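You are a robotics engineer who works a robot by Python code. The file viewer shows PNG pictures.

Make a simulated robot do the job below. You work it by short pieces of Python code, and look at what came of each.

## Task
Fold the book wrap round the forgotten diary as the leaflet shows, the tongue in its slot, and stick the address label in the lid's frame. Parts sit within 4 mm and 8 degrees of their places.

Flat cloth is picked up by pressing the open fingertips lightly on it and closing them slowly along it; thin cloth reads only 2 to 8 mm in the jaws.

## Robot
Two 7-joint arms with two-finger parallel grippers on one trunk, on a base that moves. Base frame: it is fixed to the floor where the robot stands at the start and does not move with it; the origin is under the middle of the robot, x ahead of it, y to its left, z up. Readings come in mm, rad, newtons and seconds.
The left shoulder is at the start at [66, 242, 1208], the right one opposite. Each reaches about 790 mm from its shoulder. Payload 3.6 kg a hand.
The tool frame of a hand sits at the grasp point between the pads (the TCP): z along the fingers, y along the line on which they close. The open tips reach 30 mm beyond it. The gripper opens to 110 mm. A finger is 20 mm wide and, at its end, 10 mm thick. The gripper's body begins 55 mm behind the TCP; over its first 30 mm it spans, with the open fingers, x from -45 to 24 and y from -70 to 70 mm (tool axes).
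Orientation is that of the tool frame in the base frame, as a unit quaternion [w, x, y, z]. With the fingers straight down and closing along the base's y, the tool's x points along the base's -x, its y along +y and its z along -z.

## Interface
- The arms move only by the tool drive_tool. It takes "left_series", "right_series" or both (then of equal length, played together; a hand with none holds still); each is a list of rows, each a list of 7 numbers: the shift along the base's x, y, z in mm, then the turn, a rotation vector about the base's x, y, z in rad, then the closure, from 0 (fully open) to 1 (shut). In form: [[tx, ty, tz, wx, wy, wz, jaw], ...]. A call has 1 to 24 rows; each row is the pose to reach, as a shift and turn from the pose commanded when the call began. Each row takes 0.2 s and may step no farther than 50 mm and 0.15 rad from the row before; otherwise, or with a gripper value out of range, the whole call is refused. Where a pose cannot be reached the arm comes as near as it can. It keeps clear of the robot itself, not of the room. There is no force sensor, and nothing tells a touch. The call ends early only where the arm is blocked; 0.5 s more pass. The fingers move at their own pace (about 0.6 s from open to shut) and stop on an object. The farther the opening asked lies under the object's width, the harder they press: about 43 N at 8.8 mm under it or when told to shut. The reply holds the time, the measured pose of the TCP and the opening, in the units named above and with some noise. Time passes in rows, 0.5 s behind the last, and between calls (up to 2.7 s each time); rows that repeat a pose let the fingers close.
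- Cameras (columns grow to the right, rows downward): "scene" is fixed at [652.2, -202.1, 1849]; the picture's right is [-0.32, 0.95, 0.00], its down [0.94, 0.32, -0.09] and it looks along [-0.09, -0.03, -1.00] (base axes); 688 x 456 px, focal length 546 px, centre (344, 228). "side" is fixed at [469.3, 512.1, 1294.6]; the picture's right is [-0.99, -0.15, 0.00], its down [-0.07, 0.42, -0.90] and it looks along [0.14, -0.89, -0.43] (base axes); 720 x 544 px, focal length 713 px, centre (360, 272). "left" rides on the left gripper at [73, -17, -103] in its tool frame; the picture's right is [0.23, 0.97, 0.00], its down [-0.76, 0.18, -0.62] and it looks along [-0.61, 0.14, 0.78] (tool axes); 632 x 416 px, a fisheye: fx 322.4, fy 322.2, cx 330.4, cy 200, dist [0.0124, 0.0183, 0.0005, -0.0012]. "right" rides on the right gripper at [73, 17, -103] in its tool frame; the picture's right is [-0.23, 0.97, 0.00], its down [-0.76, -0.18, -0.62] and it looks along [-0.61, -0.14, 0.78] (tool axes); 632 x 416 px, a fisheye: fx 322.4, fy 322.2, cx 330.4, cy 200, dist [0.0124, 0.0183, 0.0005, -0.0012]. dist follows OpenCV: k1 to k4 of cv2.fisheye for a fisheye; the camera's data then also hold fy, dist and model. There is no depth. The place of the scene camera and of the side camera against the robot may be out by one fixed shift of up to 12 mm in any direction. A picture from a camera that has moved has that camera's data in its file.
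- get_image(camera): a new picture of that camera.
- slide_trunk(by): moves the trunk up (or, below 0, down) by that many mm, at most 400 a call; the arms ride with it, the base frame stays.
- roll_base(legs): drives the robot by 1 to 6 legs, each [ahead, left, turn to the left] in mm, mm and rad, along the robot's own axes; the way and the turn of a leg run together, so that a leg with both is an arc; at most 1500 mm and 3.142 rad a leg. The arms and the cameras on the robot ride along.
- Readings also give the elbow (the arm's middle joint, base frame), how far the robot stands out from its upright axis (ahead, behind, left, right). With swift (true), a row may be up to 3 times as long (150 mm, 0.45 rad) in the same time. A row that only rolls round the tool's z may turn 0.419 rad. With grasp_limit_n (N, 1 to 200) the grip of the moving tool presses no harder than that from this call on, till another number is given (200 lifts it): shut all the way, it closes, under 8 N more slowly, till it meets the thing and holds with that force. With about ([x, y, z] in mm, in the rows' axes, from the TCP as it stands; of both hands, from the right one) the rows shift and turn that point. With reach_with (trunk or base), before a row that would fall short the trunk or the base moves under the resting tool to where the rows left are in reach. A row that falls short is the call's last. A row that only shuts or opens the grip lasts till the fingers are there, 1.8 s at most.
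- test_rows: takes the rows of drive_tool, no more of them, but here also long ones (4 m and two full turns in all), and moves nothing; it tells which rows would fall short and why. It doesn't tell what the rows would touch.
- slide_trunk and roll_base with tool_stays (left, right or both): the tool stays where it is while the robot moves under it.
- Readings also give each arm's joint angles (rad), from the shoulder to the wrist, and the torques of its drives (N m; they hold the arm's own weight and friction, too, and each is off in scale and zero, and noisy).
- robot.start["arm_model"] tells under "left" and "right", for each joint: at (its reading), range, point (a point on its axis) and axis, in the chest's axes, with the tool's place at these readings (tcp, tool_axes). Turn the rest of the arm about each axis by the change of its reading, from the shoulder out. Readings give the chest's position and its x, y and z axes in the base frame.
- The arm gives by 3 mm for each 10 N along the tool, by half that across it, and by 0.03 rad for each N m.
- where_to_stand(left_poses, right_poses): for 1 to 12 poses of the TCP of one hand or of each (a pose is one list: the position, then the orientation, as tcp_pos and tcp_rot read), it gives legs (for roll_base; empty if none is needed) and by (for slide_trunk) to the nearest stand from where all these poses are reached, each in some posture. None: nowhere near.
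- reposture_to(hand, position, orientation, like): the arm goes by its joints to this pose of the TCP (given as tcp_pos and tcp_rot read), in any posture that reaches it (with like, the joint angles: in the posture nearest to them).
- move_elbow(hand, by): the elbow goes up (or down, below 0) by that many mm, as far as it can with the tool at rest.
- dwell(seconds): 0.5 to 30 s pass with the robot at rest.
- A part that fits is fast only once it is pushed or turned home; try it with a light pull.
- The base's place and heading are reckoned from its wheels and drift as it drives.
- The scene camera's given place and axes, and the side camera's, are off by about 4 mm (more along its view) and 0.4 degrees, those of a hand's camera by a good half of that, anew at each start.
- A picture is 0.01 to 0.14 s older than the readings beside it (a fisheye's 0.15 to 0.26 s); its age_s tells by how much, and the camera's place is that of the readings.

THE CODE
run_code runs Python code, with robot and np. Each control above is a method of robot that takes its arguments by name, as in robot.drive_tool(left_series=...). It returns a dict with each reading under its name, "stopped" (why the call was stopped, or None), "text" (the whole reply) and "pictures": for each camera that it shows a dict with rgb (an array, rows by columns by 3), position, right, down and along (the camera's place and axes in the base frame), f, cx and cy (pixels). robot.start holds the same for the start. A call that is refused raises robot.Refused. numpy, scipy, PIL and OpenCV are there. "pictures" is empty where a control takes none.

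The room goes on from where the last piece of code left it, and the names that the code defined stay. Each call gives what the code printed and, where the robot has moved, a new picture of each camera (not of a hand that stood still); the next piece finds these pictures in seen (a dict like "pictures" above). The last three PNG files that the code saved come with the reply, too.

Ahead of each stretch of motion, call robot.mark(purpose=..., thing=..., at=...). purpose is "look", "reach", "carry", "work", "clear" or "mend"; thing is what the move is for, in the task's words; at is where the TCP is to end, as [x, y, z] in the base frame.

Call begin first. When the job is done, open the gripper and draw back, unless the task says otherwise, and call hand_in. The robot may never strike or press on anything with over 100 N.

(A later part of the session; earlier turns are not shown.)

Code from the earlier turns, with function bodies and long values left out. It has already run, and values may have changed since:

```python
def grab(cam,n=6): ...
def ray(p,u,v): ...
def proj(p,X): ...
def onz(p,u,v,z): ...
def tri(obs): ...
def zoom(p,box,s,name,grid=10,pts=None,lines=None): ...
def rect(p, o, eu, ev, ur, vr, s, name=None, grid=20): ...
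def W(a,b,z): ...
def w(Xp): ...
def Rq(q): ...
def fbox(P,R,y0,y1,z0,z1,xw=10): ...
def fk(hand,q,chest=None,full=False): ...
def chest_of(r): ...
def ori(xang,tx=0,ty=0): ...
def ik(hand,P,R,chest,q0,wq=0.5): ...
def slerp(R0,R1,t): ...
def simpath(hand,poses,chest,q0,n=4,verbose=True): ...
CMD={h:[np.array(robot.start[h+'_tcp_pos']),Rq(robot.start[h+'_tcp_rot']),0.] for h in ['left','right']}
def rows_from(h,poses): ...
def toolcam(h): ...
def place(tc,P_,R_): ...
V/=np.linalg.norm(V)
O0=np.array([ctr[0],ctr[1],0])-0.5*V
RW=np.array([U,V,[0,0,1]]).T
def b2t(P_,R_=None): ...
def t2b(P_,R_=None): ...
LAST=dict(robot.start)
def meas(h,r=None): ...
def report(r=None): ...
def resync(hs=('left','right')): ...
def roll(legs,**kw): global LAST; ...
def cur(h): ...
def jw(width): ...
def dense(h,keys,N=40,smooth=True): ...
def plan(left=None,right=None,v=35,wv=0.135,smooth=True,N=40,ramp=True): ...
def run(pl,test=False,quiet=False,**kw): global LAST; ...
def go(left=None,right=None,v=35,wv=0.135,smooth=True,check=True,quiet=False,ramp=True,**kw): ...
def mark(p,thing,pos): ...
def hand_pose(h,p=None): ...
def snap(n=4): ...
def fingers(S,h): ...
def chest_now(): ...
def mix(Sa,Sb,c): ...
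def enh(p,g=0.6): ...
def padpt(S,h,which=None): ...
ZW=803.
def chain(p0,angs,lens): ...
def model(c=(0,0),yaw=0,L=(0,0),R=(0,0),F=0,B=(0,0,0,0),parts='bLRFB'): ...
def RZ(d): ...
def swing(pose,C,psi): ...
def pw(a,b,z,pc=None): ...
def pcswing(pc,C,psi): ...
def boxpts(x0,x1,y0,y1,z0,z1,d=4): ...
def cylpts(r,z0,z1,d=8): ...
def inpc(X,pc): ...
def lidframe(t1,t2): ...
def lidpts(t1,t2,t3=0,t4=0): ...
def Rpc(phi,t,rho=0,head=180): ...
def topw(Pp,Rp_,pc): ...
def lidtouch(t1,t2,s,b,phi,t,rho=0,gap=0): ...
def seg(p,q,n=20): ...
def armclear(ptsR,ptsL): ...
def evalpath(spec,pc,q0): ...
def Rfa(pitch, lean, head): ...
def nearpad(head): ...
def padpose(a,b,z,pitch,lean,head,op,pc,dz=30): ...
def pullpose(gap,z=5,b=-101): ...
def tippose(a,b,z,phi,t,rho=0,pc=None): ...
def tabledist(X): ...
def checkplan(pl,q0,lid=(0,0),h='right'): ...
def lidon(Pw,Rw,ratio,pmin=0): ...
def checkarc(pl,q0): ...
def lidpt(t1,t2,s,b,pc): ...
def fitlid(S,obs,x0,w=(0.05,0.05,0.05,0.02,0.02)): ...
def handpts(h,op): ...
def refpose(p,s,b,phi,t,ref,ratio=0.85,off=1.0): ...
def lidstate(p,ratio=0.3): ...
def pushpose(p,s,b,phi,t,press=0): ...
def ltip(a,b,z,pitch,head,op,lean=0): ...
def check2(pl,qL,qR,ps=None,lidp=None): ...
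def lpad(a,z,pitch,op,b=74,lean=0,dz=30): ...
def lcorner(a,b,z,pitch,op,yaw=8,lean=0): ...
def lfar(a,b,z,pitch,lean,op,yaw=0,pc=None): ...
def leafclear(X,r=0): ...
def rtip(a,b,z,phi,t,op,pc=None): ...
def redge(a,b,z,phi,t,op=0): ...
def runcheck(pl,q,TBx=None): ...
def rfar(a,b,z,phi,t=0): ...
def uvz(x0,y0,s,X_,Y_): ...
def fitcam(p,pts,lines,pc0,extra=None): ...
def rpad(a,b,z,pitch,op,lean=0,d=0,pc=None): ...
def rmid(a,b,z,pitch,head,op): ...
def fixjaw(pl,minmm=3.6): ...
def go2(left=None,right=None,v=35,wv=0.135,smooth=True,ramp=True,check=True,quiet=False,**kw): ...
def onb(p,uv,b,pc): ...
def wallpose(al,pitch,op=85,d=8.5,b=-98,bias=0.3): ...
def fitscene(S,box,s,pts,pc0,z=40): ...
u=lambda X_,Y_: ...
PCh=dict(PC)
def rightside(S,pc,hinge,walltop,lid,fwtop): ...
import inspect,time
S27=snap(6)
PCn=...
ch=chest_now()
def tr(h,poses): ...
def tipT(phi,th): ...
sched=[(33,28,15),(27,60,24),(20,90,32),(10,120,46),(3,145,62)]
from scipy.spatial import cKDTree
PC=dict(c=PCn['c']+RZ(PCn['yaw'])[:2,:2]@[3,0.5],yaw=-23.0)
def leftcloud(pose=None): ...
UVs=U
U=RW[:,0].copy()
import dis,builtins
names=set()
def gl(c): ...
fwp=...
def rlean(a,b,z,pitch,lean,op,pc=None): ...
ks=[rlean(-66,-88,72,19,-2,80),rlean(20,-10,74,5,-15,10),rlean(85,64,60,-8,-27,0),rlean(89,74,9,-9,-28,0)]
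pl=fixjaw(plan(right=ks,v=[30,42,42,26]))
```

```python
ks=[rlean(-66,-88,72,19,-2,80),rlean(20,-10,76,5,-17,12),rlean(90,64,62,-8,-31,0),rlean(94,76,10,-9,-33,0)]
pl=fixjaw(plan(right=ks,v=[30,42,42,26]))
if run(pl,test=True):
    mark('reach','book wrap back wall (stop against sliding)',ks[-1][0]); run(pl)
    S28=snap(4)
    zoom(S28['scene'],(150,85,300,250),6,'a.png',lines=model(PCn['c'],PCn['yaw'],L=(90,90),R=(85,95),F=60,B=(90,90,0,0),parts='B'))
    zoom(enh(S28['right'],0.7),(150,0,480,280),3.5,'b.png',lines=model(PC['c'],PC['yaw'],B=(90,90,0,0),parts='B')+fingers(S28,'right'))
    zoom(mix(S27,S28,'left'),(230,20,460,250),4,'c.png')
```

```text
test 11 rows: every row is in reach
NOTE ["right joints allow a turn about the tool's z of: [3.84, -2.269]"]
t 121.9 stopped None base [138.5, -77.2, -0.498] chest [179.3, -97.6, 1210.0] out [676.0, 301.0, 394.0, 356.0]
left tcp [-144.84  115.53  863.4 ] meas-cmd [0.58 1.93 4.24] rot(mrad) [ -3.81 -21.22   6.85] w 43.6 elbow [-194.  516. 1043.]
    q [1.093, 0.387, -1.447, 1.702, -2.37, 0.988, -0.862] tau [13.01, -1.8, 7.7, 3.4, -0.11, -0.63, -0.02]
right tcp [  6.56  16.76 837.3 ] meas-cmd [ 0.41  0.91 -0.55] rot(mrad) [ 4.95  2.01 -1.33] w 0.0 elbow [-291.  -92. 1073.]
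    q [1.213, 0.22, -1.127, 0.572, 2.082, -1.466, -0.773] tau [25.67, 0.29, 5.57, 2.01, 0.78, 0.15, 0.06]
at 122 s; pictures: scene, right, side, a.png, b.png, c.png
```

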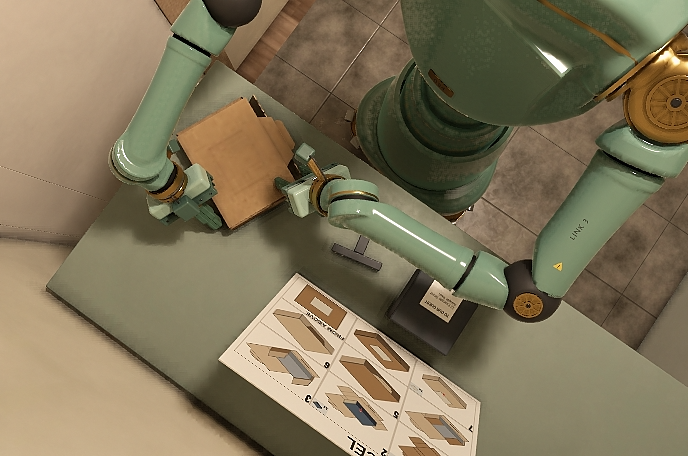

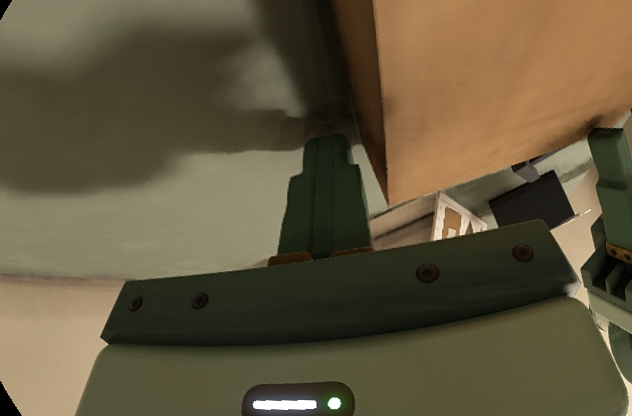

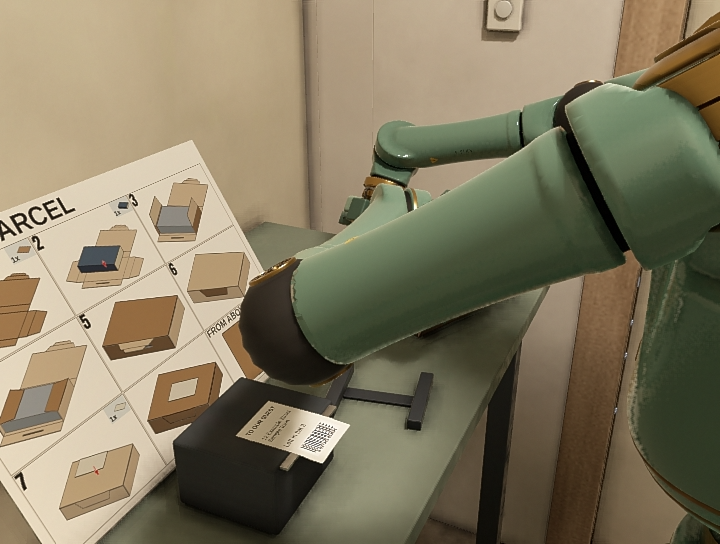

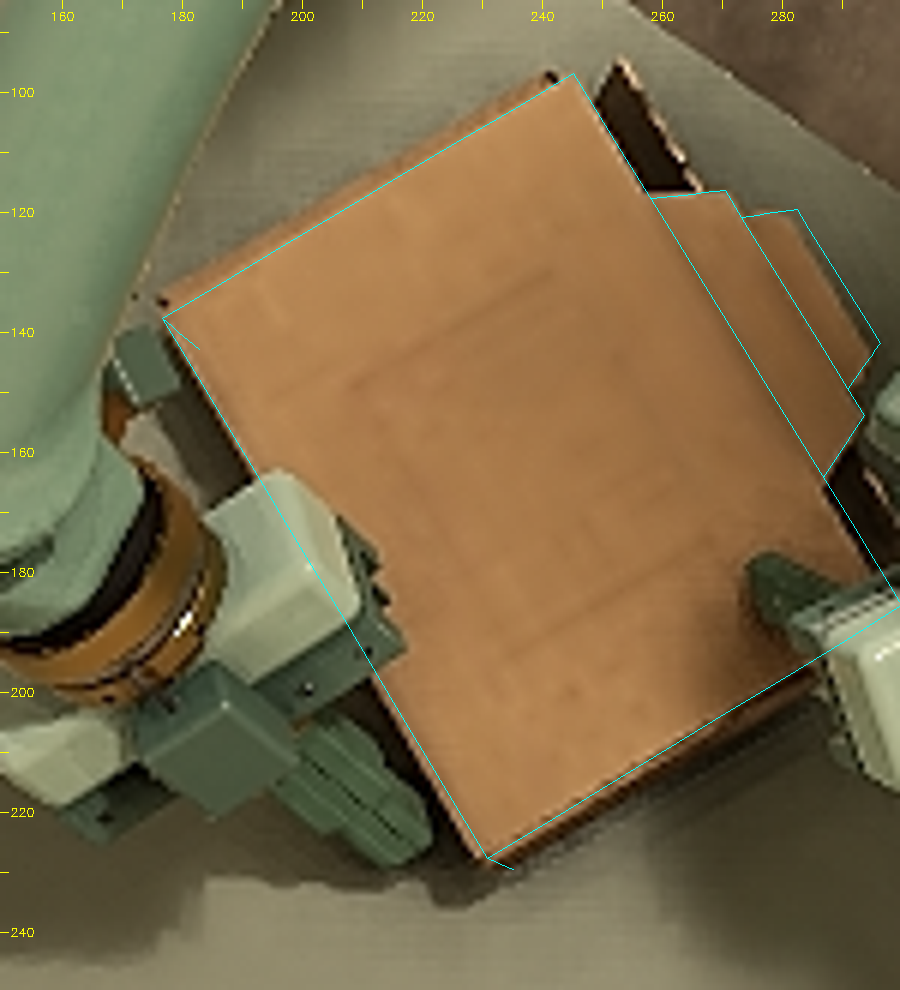

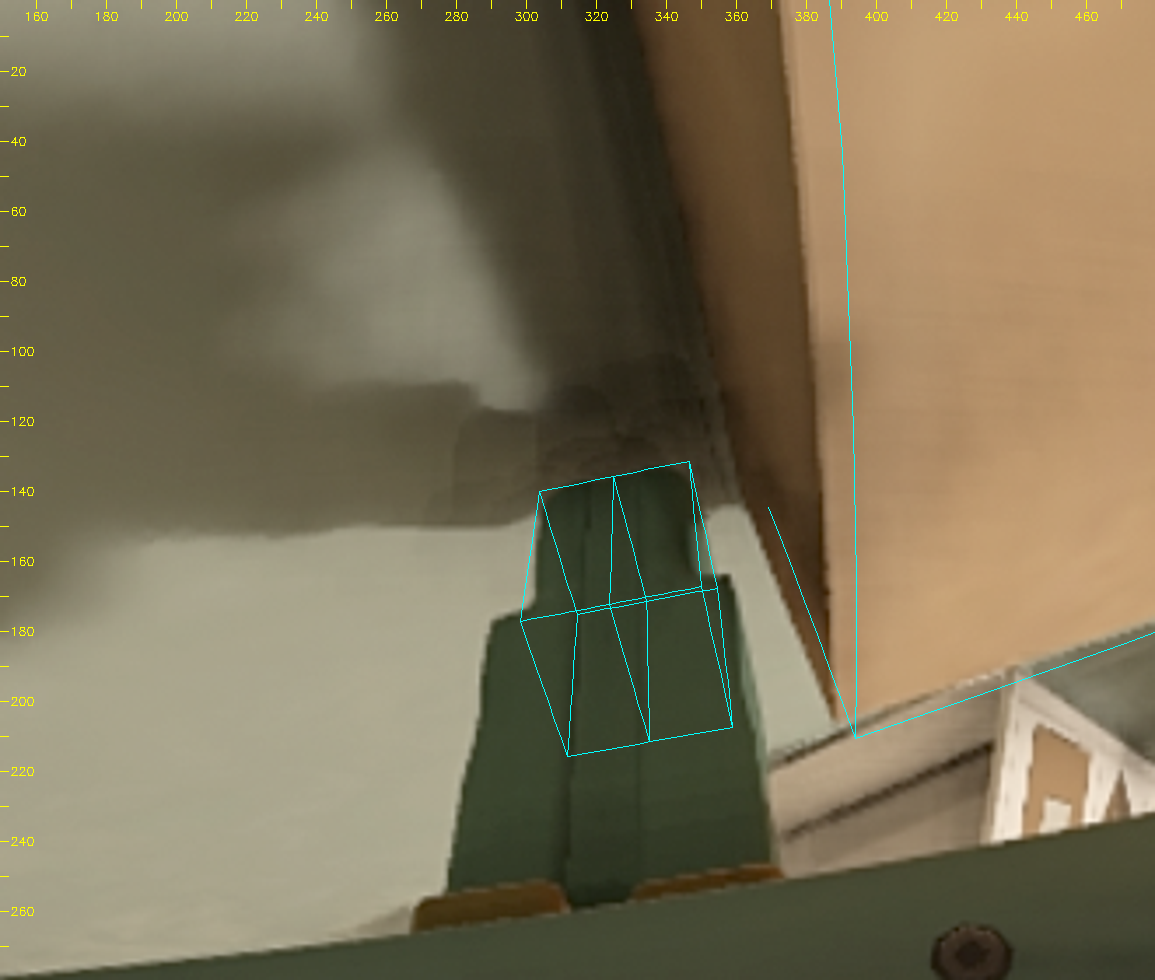

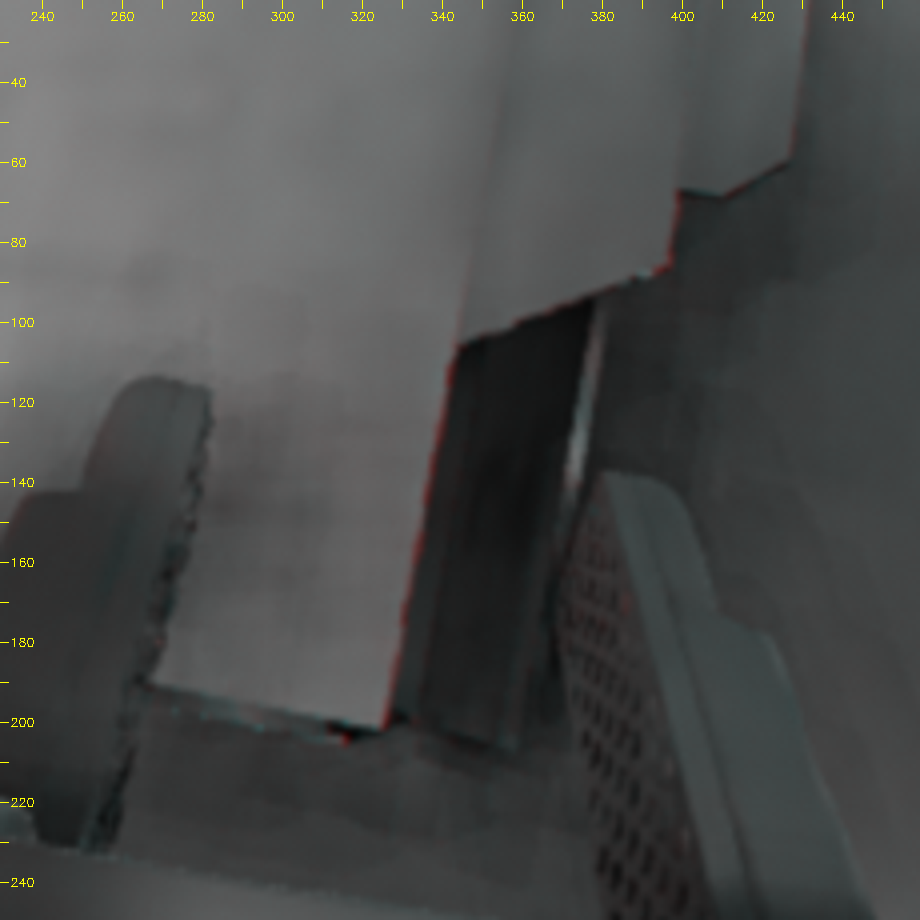

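```python
p=S28['right']
print('cam',inpc(p['position'],PC).round(1))
print('bottom corner',onb(p,uvz(150,0,3.5,748,507),99.3,PC).round(1),'top corner',onb(p,uvz(150,0,3.5,838,722),99.3,PC).round(1))
for XY in [(637,20),(680,180),(715,385)]: print('bottom edge',inpc(onz(p,*uvz(150,0,3.5,*XY),ZW-3),PC).round(1))
for XY in [(780,20),(803,250),(822,500)]: print('top edge',inpc(onz(p,*uvz(150,0,3.5,*XY),ZW+37),PC).round(1))
P_,R_=p['hp']
print('finger near edge',[inpc(P_+R_@v_,PC)[0].round(1) for v_ in ([10,9,28],[-10,9,28],[10,13.5,2],[-10,13.5,2])])
print('left far corner',onb(p,np.array([598,128.]),81,PC).round(1))
zoom(enh(p,0.7),(520,60,632,260),6,'a.png',lines=fingers(S28,'left')+model(PC['c'],PC['yaw'],B=(90,90,0,0),parts='B'))
```

```text
cam [[ 88.4 -57.7  80.1]]
bottom corner [76.4 99.3 -1. ] top corner [75.1 99.3 36.4]
bottom edge [[76.2  6.4 -3. ]]
bottom edge [[75.7 28.1 -3. ]]
bottom edge [[77.  66.8 -3. ]]
top edge [[ 75.3 -21.9  37. ]]
top edge [[75.4 -4.1 37. ]]
top edge [[75.6 28.9 37. ]]
finger near edge [array([85. , 67.3,  7.3]), array([86.7, 84.1, 18.1]), array([84. , 53.1, 29.5]), array([85.8, 69.9, 40.3])]
left far corner [-48.   81.   40.3]
at 122 s; pictures: a.png
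```

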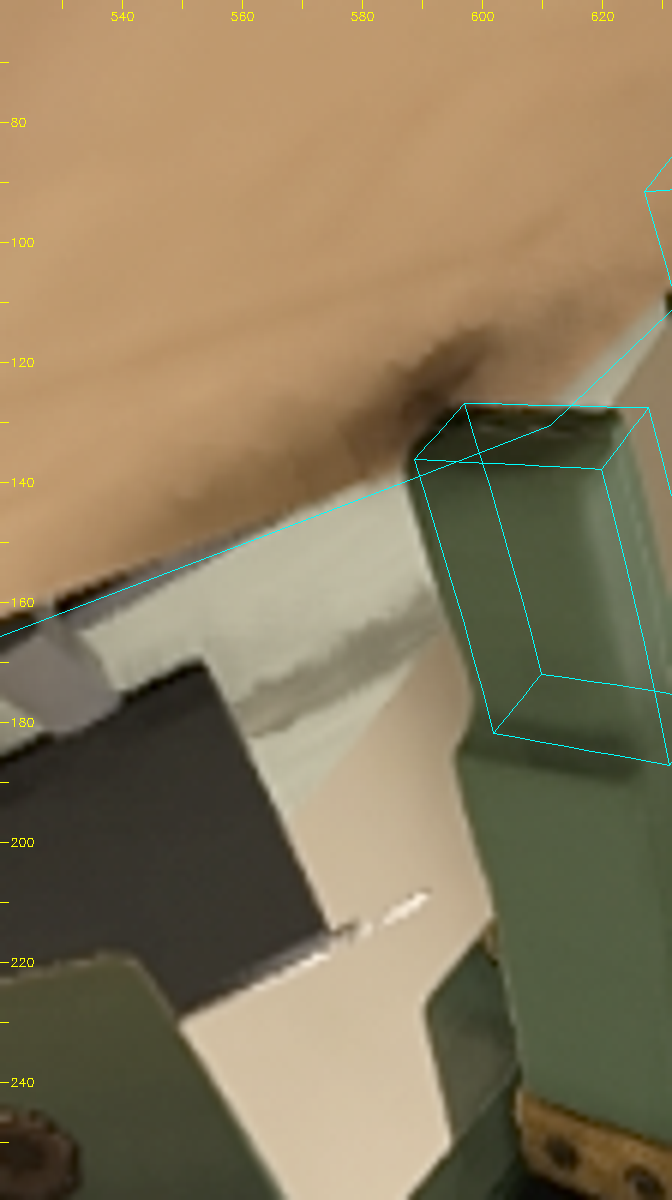

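```python
pL=S28['left']
for z_ in (-2.5,-4): print('hinge',inpc(onz(pL,*UVs['hinge'],ZW+z_),PC).round(1))
for z_ in (38,40): print('lidFL',inpc(onz(pL,*UVs['lidFL'],ZW+z_),PC).round(1),'sw',inpc(onz(pL,*UVs['sw'],ZW+z_-5),PC).round(1))
P_,R_=cur('left'); op=110*(1-CMD['left'][2]); fc=inpc(P_+R_@[-10,-op/2,30],PC)[0]; print('cmd far',fc.round(2))
P_,R_=pL['hp']; op=pL['wd']; print('true far',inpc(P_+R_@[-10,-op/2,30],PC)[0].round(2),'near',inpc(P_+R_@[-10,op/2,30],PC)[0].round(2))
yw=PCh['yaw']-PC['yaw']
kl=[lfar(fc[0],fc[1],fc[2]+1.5,17.8,35,42.5,yw),lfar(fc[0],fc[1],fc[2]+1.8,30,35,26,0)]
kr=[rlean(85,88,10,-10.3,-33,0),rlean(84.3,88,10,-10.3,-33,0)]
pl=fixjaw(plan(left=kl,right=kr,v=[8,8],wv=0.05,smooth=False,ramp=False))
for (P_,R_,j),(Pr,Rr,_) in zip(pl['left'],pl['right']):
    op=110*(1-j); print(round(op,1),inpc(P_+R_@[-10,-op/2,30],PC)[0].round(1),inpc(P_+R_@[-10,op/2,30],PC)[0].round(1),inpc(Pr+Rr@[10,9,28],PC)[0].round(1))
run(pl,test=True)
o=simpath('left',[(k[0],k[1]) for k in kl],ch,LAST['left_joint angles'])
A=o[-1][2]; print('leaf',leafclear(seg(A[3],A[5]),50))
TL2=leftcloud(kl[-1])
for p_,t_,pi in sched:
    P_,R_,j=rpad(tipT(p_,t_)[0],5,tipT(p_,t_)[1],pi,85,0,5); F,B=handpts('right',85); print(pi,TL2.query(P_+np.vstack([F,B])@R_.T)[0].min().round(1),tabledist(P_+B@R_.T).round(1))
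```

```text
hinge [[-72.2 101.1  -2.5]]
hinge [[-71.9 101.2  -4. ]]
lidFL [[-76.5 100.3  38. ]] sw [[-71.2 103.5  33. ]]
lidFL [[-76.9 100.2  40. ]] sw [[-71.7 103.3  35. ]]
cmd far [-50.4  81.   33.8]
true far [-49.39  82.71  38.96] near [-90.59  83.02  24.69]
42.5 [-50.4  81.   34.5] [-90.9  81.6  21.5] [80.2 72.2  7.8]
42.5 [-50.4  81.   35.2] [-90.9  81.6  22.2] [75.9 77.9  7.9]
42.5 [-49.  81.  36.] [-88.9  81.4  21.5] [75.3 78.5  7.9]
36.1 [-50.4  81.   35.7] [-83.8  81.3  21.8] [75.2 78.5  7.9]
36.1 [-48.9  81.   36.5] [-81.6  81.2  21.2] [75.1 78.5  7.9]
26.0 [-51.9  81.   34.9] [-75.   81.1  22.9] [74.9 78.5  7.9]
26.0 [-50.4  81.   35.6] [-72.9  81.   22.6] [74.8 78.5  7.9]
test 7 rows: every row is in reach
left [-145.42  113.6   860.66] err 0.0  1.09  0.38 -1.45  1.67 -2.32  0.99 -0.90 elbow [-195.  516. 1040.]
left [-142.85  112.08  858.35] err 0.0  1.01  0.41 -1.44  1.75 -2.62  0.89 -0.78 elbow [-210.  528. 1021.]
leaf 189.34927207988025
15 17.1 83.2
24 16.4 74.9
32 16.4 69.6
46 17.2 58.4
62 17.3 42.2
at 122 s; pictures: scene, side
```

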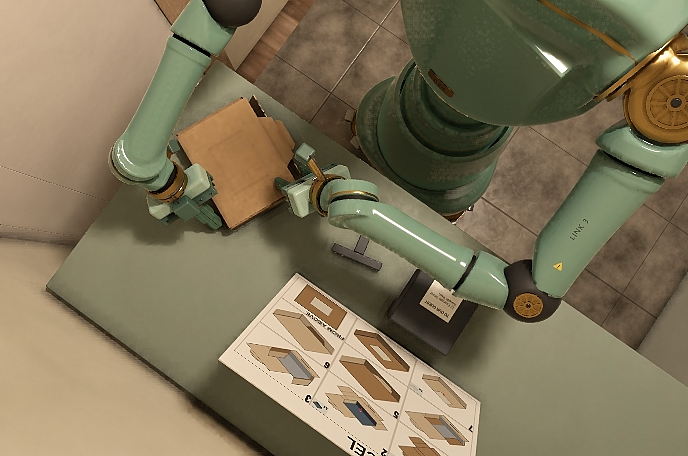

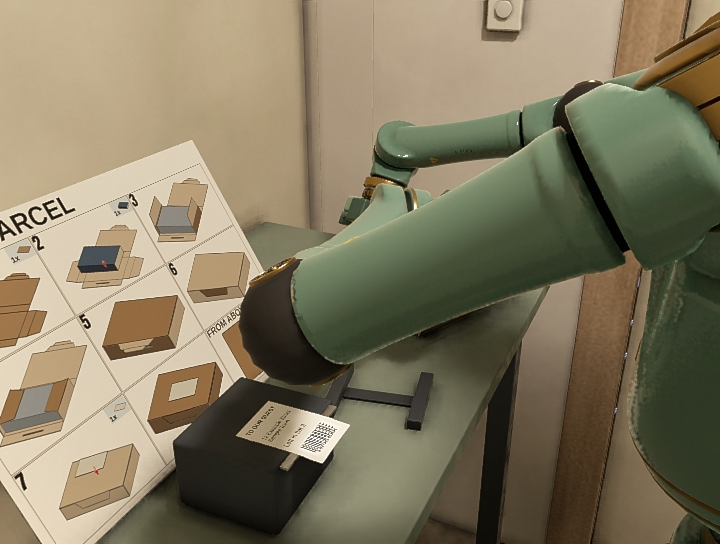

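```python
Lr=[lfar(fc[0],fc[1],fc[2]+0.7,17.8,35,42.5,yw),lfar(fc[0],fc[1],fc[2]+1.4,17.8,35,42.5,yw)]
Rr=[rlean(88,84,10,-9.7,-33,0),rlean(84.6,88,10,-10.3,-33,0)]
for i in range(1,5):
    Lr.append(lfar(fc[0],fc[1],fc[2]+1.4+0.1*i,17.8+12.2*i/4,35,42.5-16.5*i/4,yw*(1-i/4))); Rr.append(Rr[-1])
pl=dict(left=Lr,right=Rr)
mark('work','front wall of the book wrap',Lr[-1][0]); run(pl)
S29=snap(4)
zoom(S29['scene'],(150,85,310,250),6,'a.png',lines=model(PCn['c'],PCn['yaw'],L=(90,90),R=(85,95),F=90,B=(90,90,0,0),parts='B'))
zoom(enh(S29['right'],0.7),(250,0,632,280),3,'b.png')
zoom(enh(S29['left'],0.7),(230,20,460,250),4.5,'c.png')
```

```text
NOTE ["left joints allow a turn about the tool's z of: [3.142, -4.363]", "right joints allow a turn about the tool's z of: [3.84, -2.269]"]
t 123.6 stopped None base [138.5, -77.3, -0.498] chest [179.5, -97.6, 1210.0] out [673.0, 301.0, 403.0, 355.0]
left tcp [-143.99  112.65  864.9 ] meas-cmd [-1.14  0.58  6.55] rot(mrad) [ -7.65 -14.45   1.79] w 26.6 elbow [-209.  533. 1023.]
    q [1.018, 0.419, -1.44, 1.78, -2.644, 0.895, -0.757] tau [12.49, -2.13, 8.56, 3.16, -0.54, -1.02, -0.15]
right tcp [  2.89  31.21 837.3 ] meas-cmd [ 0.19  0.86 -0.45] rot(mrad) [ 4.65 -3.61 -0.17] w 0.0 elbow [-293.  -87. 1075.]
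    q [1.206, 0.215, -1.133, 0.606, 2.077, -1.463, -0.733] tau [22.84, -0.04, 4.8, 1.97, 0.79, -0.11, 0.02]
at 124 s; pictures: scene, right, left, side, a.png, b.png, c.png
```

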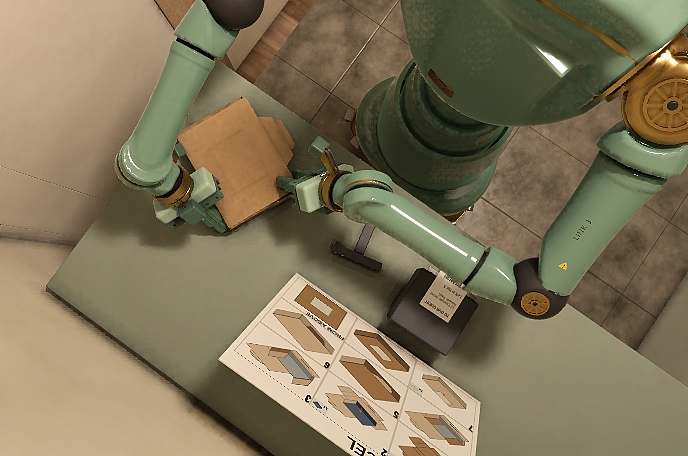

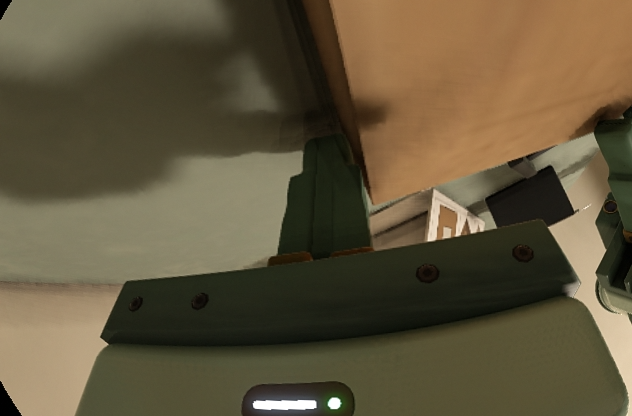

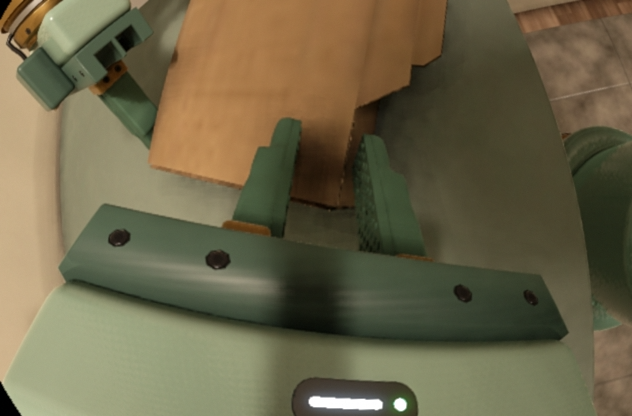

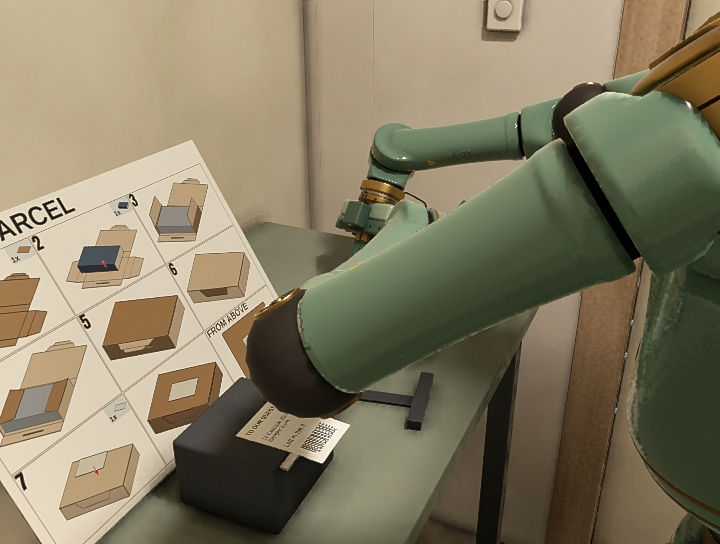

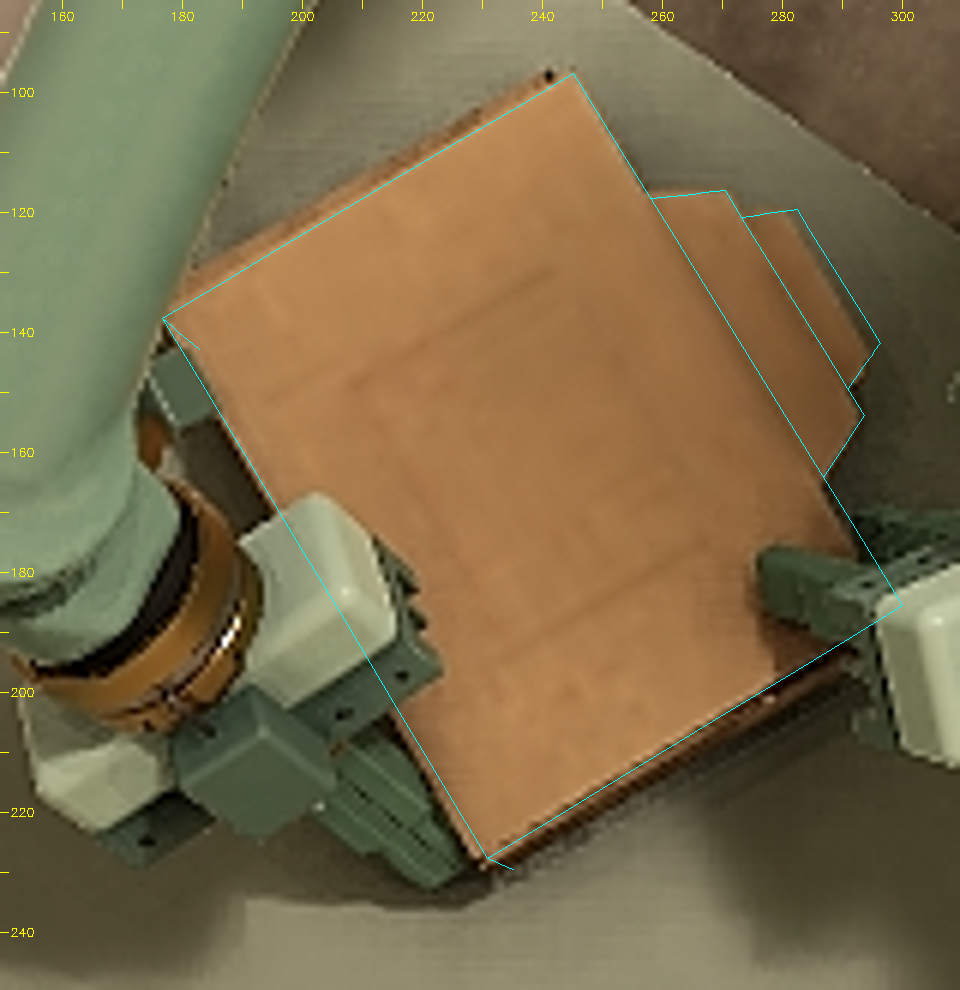

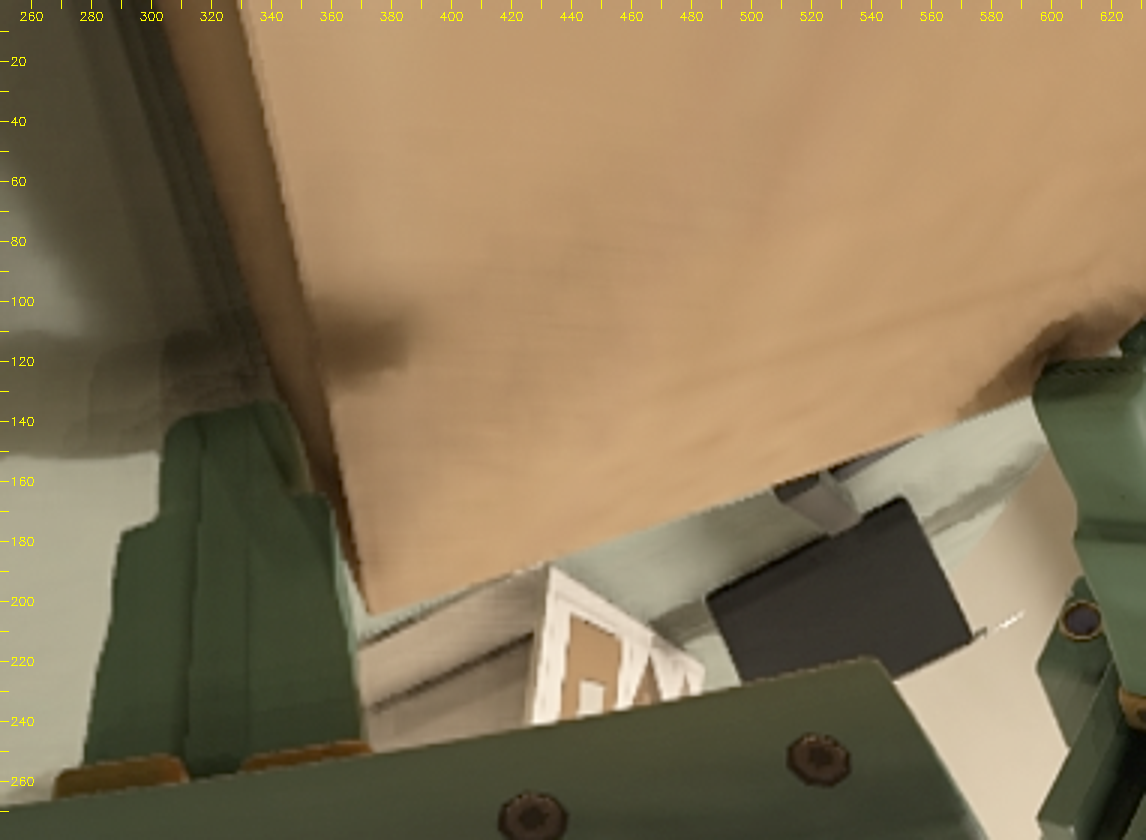

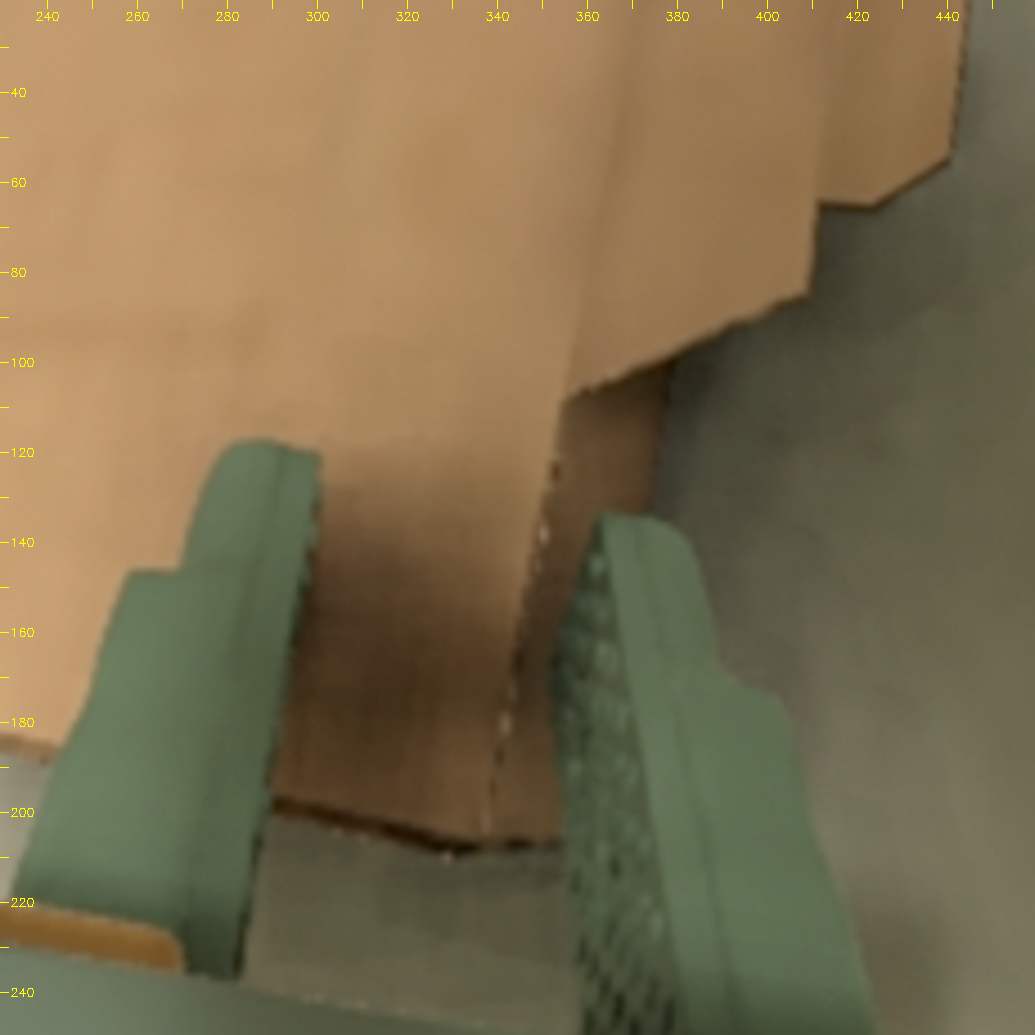

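```python
pL=S29['left']; P_,R_=pL['hp']; op=pL['wd']
print('cam',inpc(pL['position'],PC).round(1))
print('true far',inpc(P_+R_@[-10,-op/2,30],PC)[0].round(2),'near',inpc(P_+R_@[-10,op/2,30],PC)[0].round(2),inpc(P_+R_@[10,op/2,30],PC)[0].round(2))
for XY in [(672,380),(655,490)]: print('hinge',inpc(onz(pL,*uvz(230,20,4.5,*XY),ZW-3.5),PC).round(1))
for z_ in (38,42): print('lid edge',[inpc(onz(pL,*uvz(230,20,4.5,*XY),ZW+z_),PC)[0].round(1) for XY in [(562,400),(530,590),(488,845)]])
# stereo between the two last left pictures
new=dict(root=uvz(230,20,4.5,562,400),lipend=uvz(230,20,4.5,808,293),troot=uvz(230,20,4.5,820,203),tsh=uvz(230,20,4.5,875,207),ttip=uvz(230,20,4.5,950,162))
for k_ in new: print(k_,inpc(onz(pL,*new[k_],ZW+42),PC)[0].round(1),'before',inpc(onz(S27['left'],*UVs[k_],ZW+39),PC)[0].round(1))
p=S29['right']
print('lid left edge',[onb(p,uvz(250,0,3,*XY),100.5,PC).round(1) for XY in [(372,613),(552,563),(915,436),(1030,397)]])
p=S28['right']
print('lid left edge before',[onb(p,uvz(520,60,6,*XY),100.5,PC).round(1) for XY in [(0,603),(400,463),(655,300)]])
print(inpc(onz(S29['right'],*uvz(250,0,3,170,20),ZW-3),PC).round(1),inpc(onz(S29['right'],*uvz(250,0,3,235,260),ZW-3),PC).round(1),inpc(onz(S29['right'],*uvz(250,0,3,243,20),ZW+37),PC).round(1),inpc(onz(S29['right'],*uvz(250,0,3,325,380),ZW+37),PC).round(1))
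zoom(enh(pL,0.55),(310,90,400,220),8,'a.png')
zoom(S29['scene'],(230,85,290,135),14,'b.png')
```

```text
cam [[-127.7   90.6  173.8]]
true far [-50.61  81.57  42.47] near [-73.42  81.52  28.79] [-79.32  65.16  38.67]
hinge [[-71.7  39.   -3.5]]
hinge [[-72.1  54.   -3.5]]
lid edge [array([-73.6,  54.3,  38. ]), array([-74.1,  74.3,  38. ]), array([-74.8, 100.4,  38. ])]
lid edge [array([-75.2,  55.4,  42. ]), array([-75.6,  74.8,  42. ]), array([-76.3, 100.1,  42. ])]
root [-75.2  55.4  42. ] before [-76.8  56.1  39. ]
lipend [-98.1  41.9  42. ] before [-99.2  42.9  39. ]
troot [-98.   32.3  42. ] before [-98.7  33.4  39. ]
tsh [-103.4   32.2   42. ] before [-104.1   33.4   39. ]
ttip [-110.1   26.6   42. ] before [-111.1   27.5   39. ]
lid left edge [array([ 74. , 100.5,  36.6]), array([ 44.1, 100.5,  39.1]), array([-29. , 100.5,  40.9]), array([-59. , 100.5,  42.2])]
lid left edge before [array([ -2.6, 100.5,  36.4]), array([-54.3, 100.5,  37.3]), array([-103.3,  100.5,   30.4])]
[[74.4 15.7 -3. ]] [[75.9 56.9 -3. ]] [[ 73.6 -12.4  37. ]] [[73.8 27.4 37. ]]
at 124 s; pictures: a.png, b.png
```

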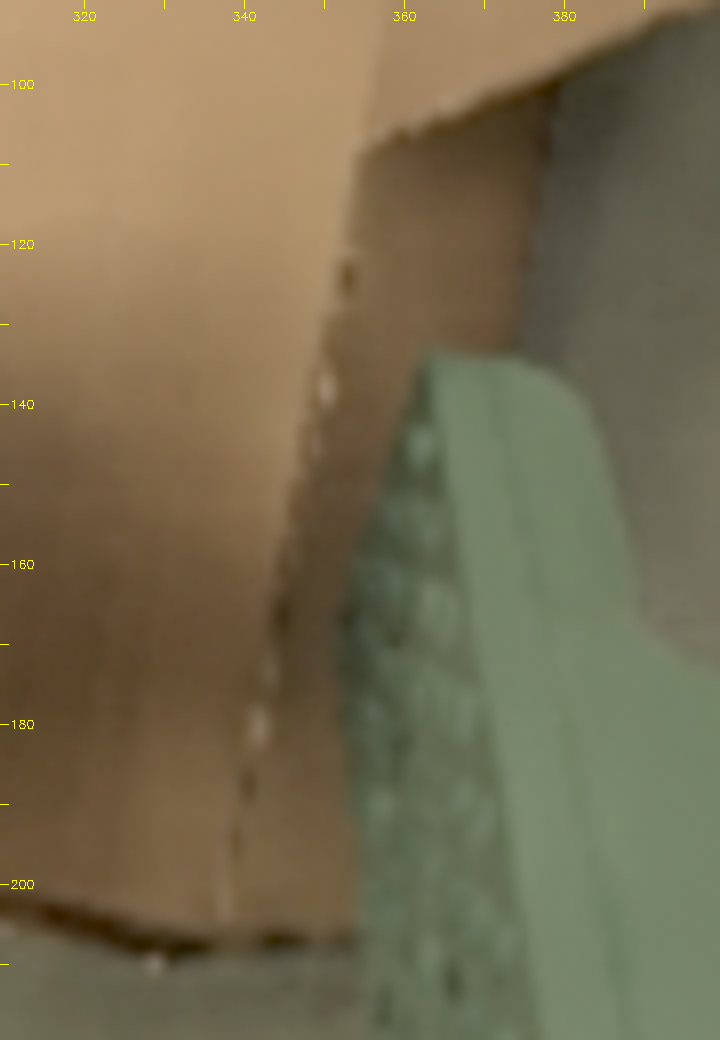

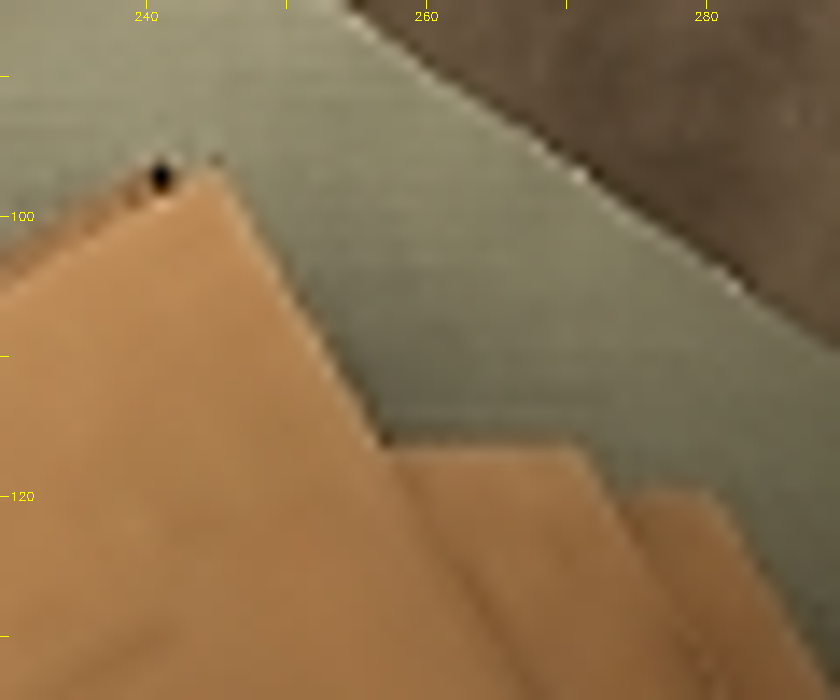

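```python
kl=[lfar(fc[0]+1.6,fc[1]-1.2,25.5,32,35,26,0)]
mark('work','lid of the book wrap (press down)',kl[-1][0])
go2(left=kl,v=3.6,check=False,ramp=False)
S30=snap(4)
pL=S30['left']; P_,R_=pL['hp']; op=pL['wd']
print('true far',inpc(P_+R_@[-10,-op/2,30],PC)[0].round(2),'near',inpc(P_+R_@[-10,op/2,30],PC)[0].round(2))
zoom(S30['scene'],(150,85,310,250),6,'a.png',lines=model(PCn['c'],PCn['yaw'],L=(90,90),R=(85,95),F=90,B=(90,90,0,0),parts='B'))
zoom(enh(S30['right'],0.7),(250,0,632,280),3,'b.png')
zoom(enh(S30['left'],0.7),(230,20,460,250),4.5,'c.png')
```

```text
NOTE ["left joints allow a turn about the tool's z of: [2.967, -4.363]"]
t 124.8 stopped None base [138.5, -77.2, -0.498] chest [179.8, -98.1, 1211.5] out [672.0, 301.0, 403.0, 354.0]
left tcp [-143.48  112.7   858.1 ] meas-cmd [-1.01  2.09 10.78] rot(mrad) [-17.85 -26.04   3.95] w 26.9 elbow [-213.  532. 1018.]
    q [0.979, 0.419, -1.435, 1.777, -2.721, 0.857, -0.735] tau [8.44, 0.37, 3.9, 0.77, 0.0, 0.52, -0.06]
right tcp [  2.55  31.32 837.3 ] meas-cmd [-0.16  0.97 -0.45] rot(mrad) [ 0.08 -6.5  -4.01] w 0.0 elbow [-288.  -91. 1072.]
    q [1.206, 0.213, -1.131, 0.602, 2.075, -1.461, -0.737] tau [23.13, -0.2, 4.73, 2.75, 1.13, -0.44, 0.11]
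true far [-49.13  80.77  37.07] near [-71.48  80.59  22.1 ]
at 125 s; pictures: scene, left, side, a.png, b.png, c.png
```

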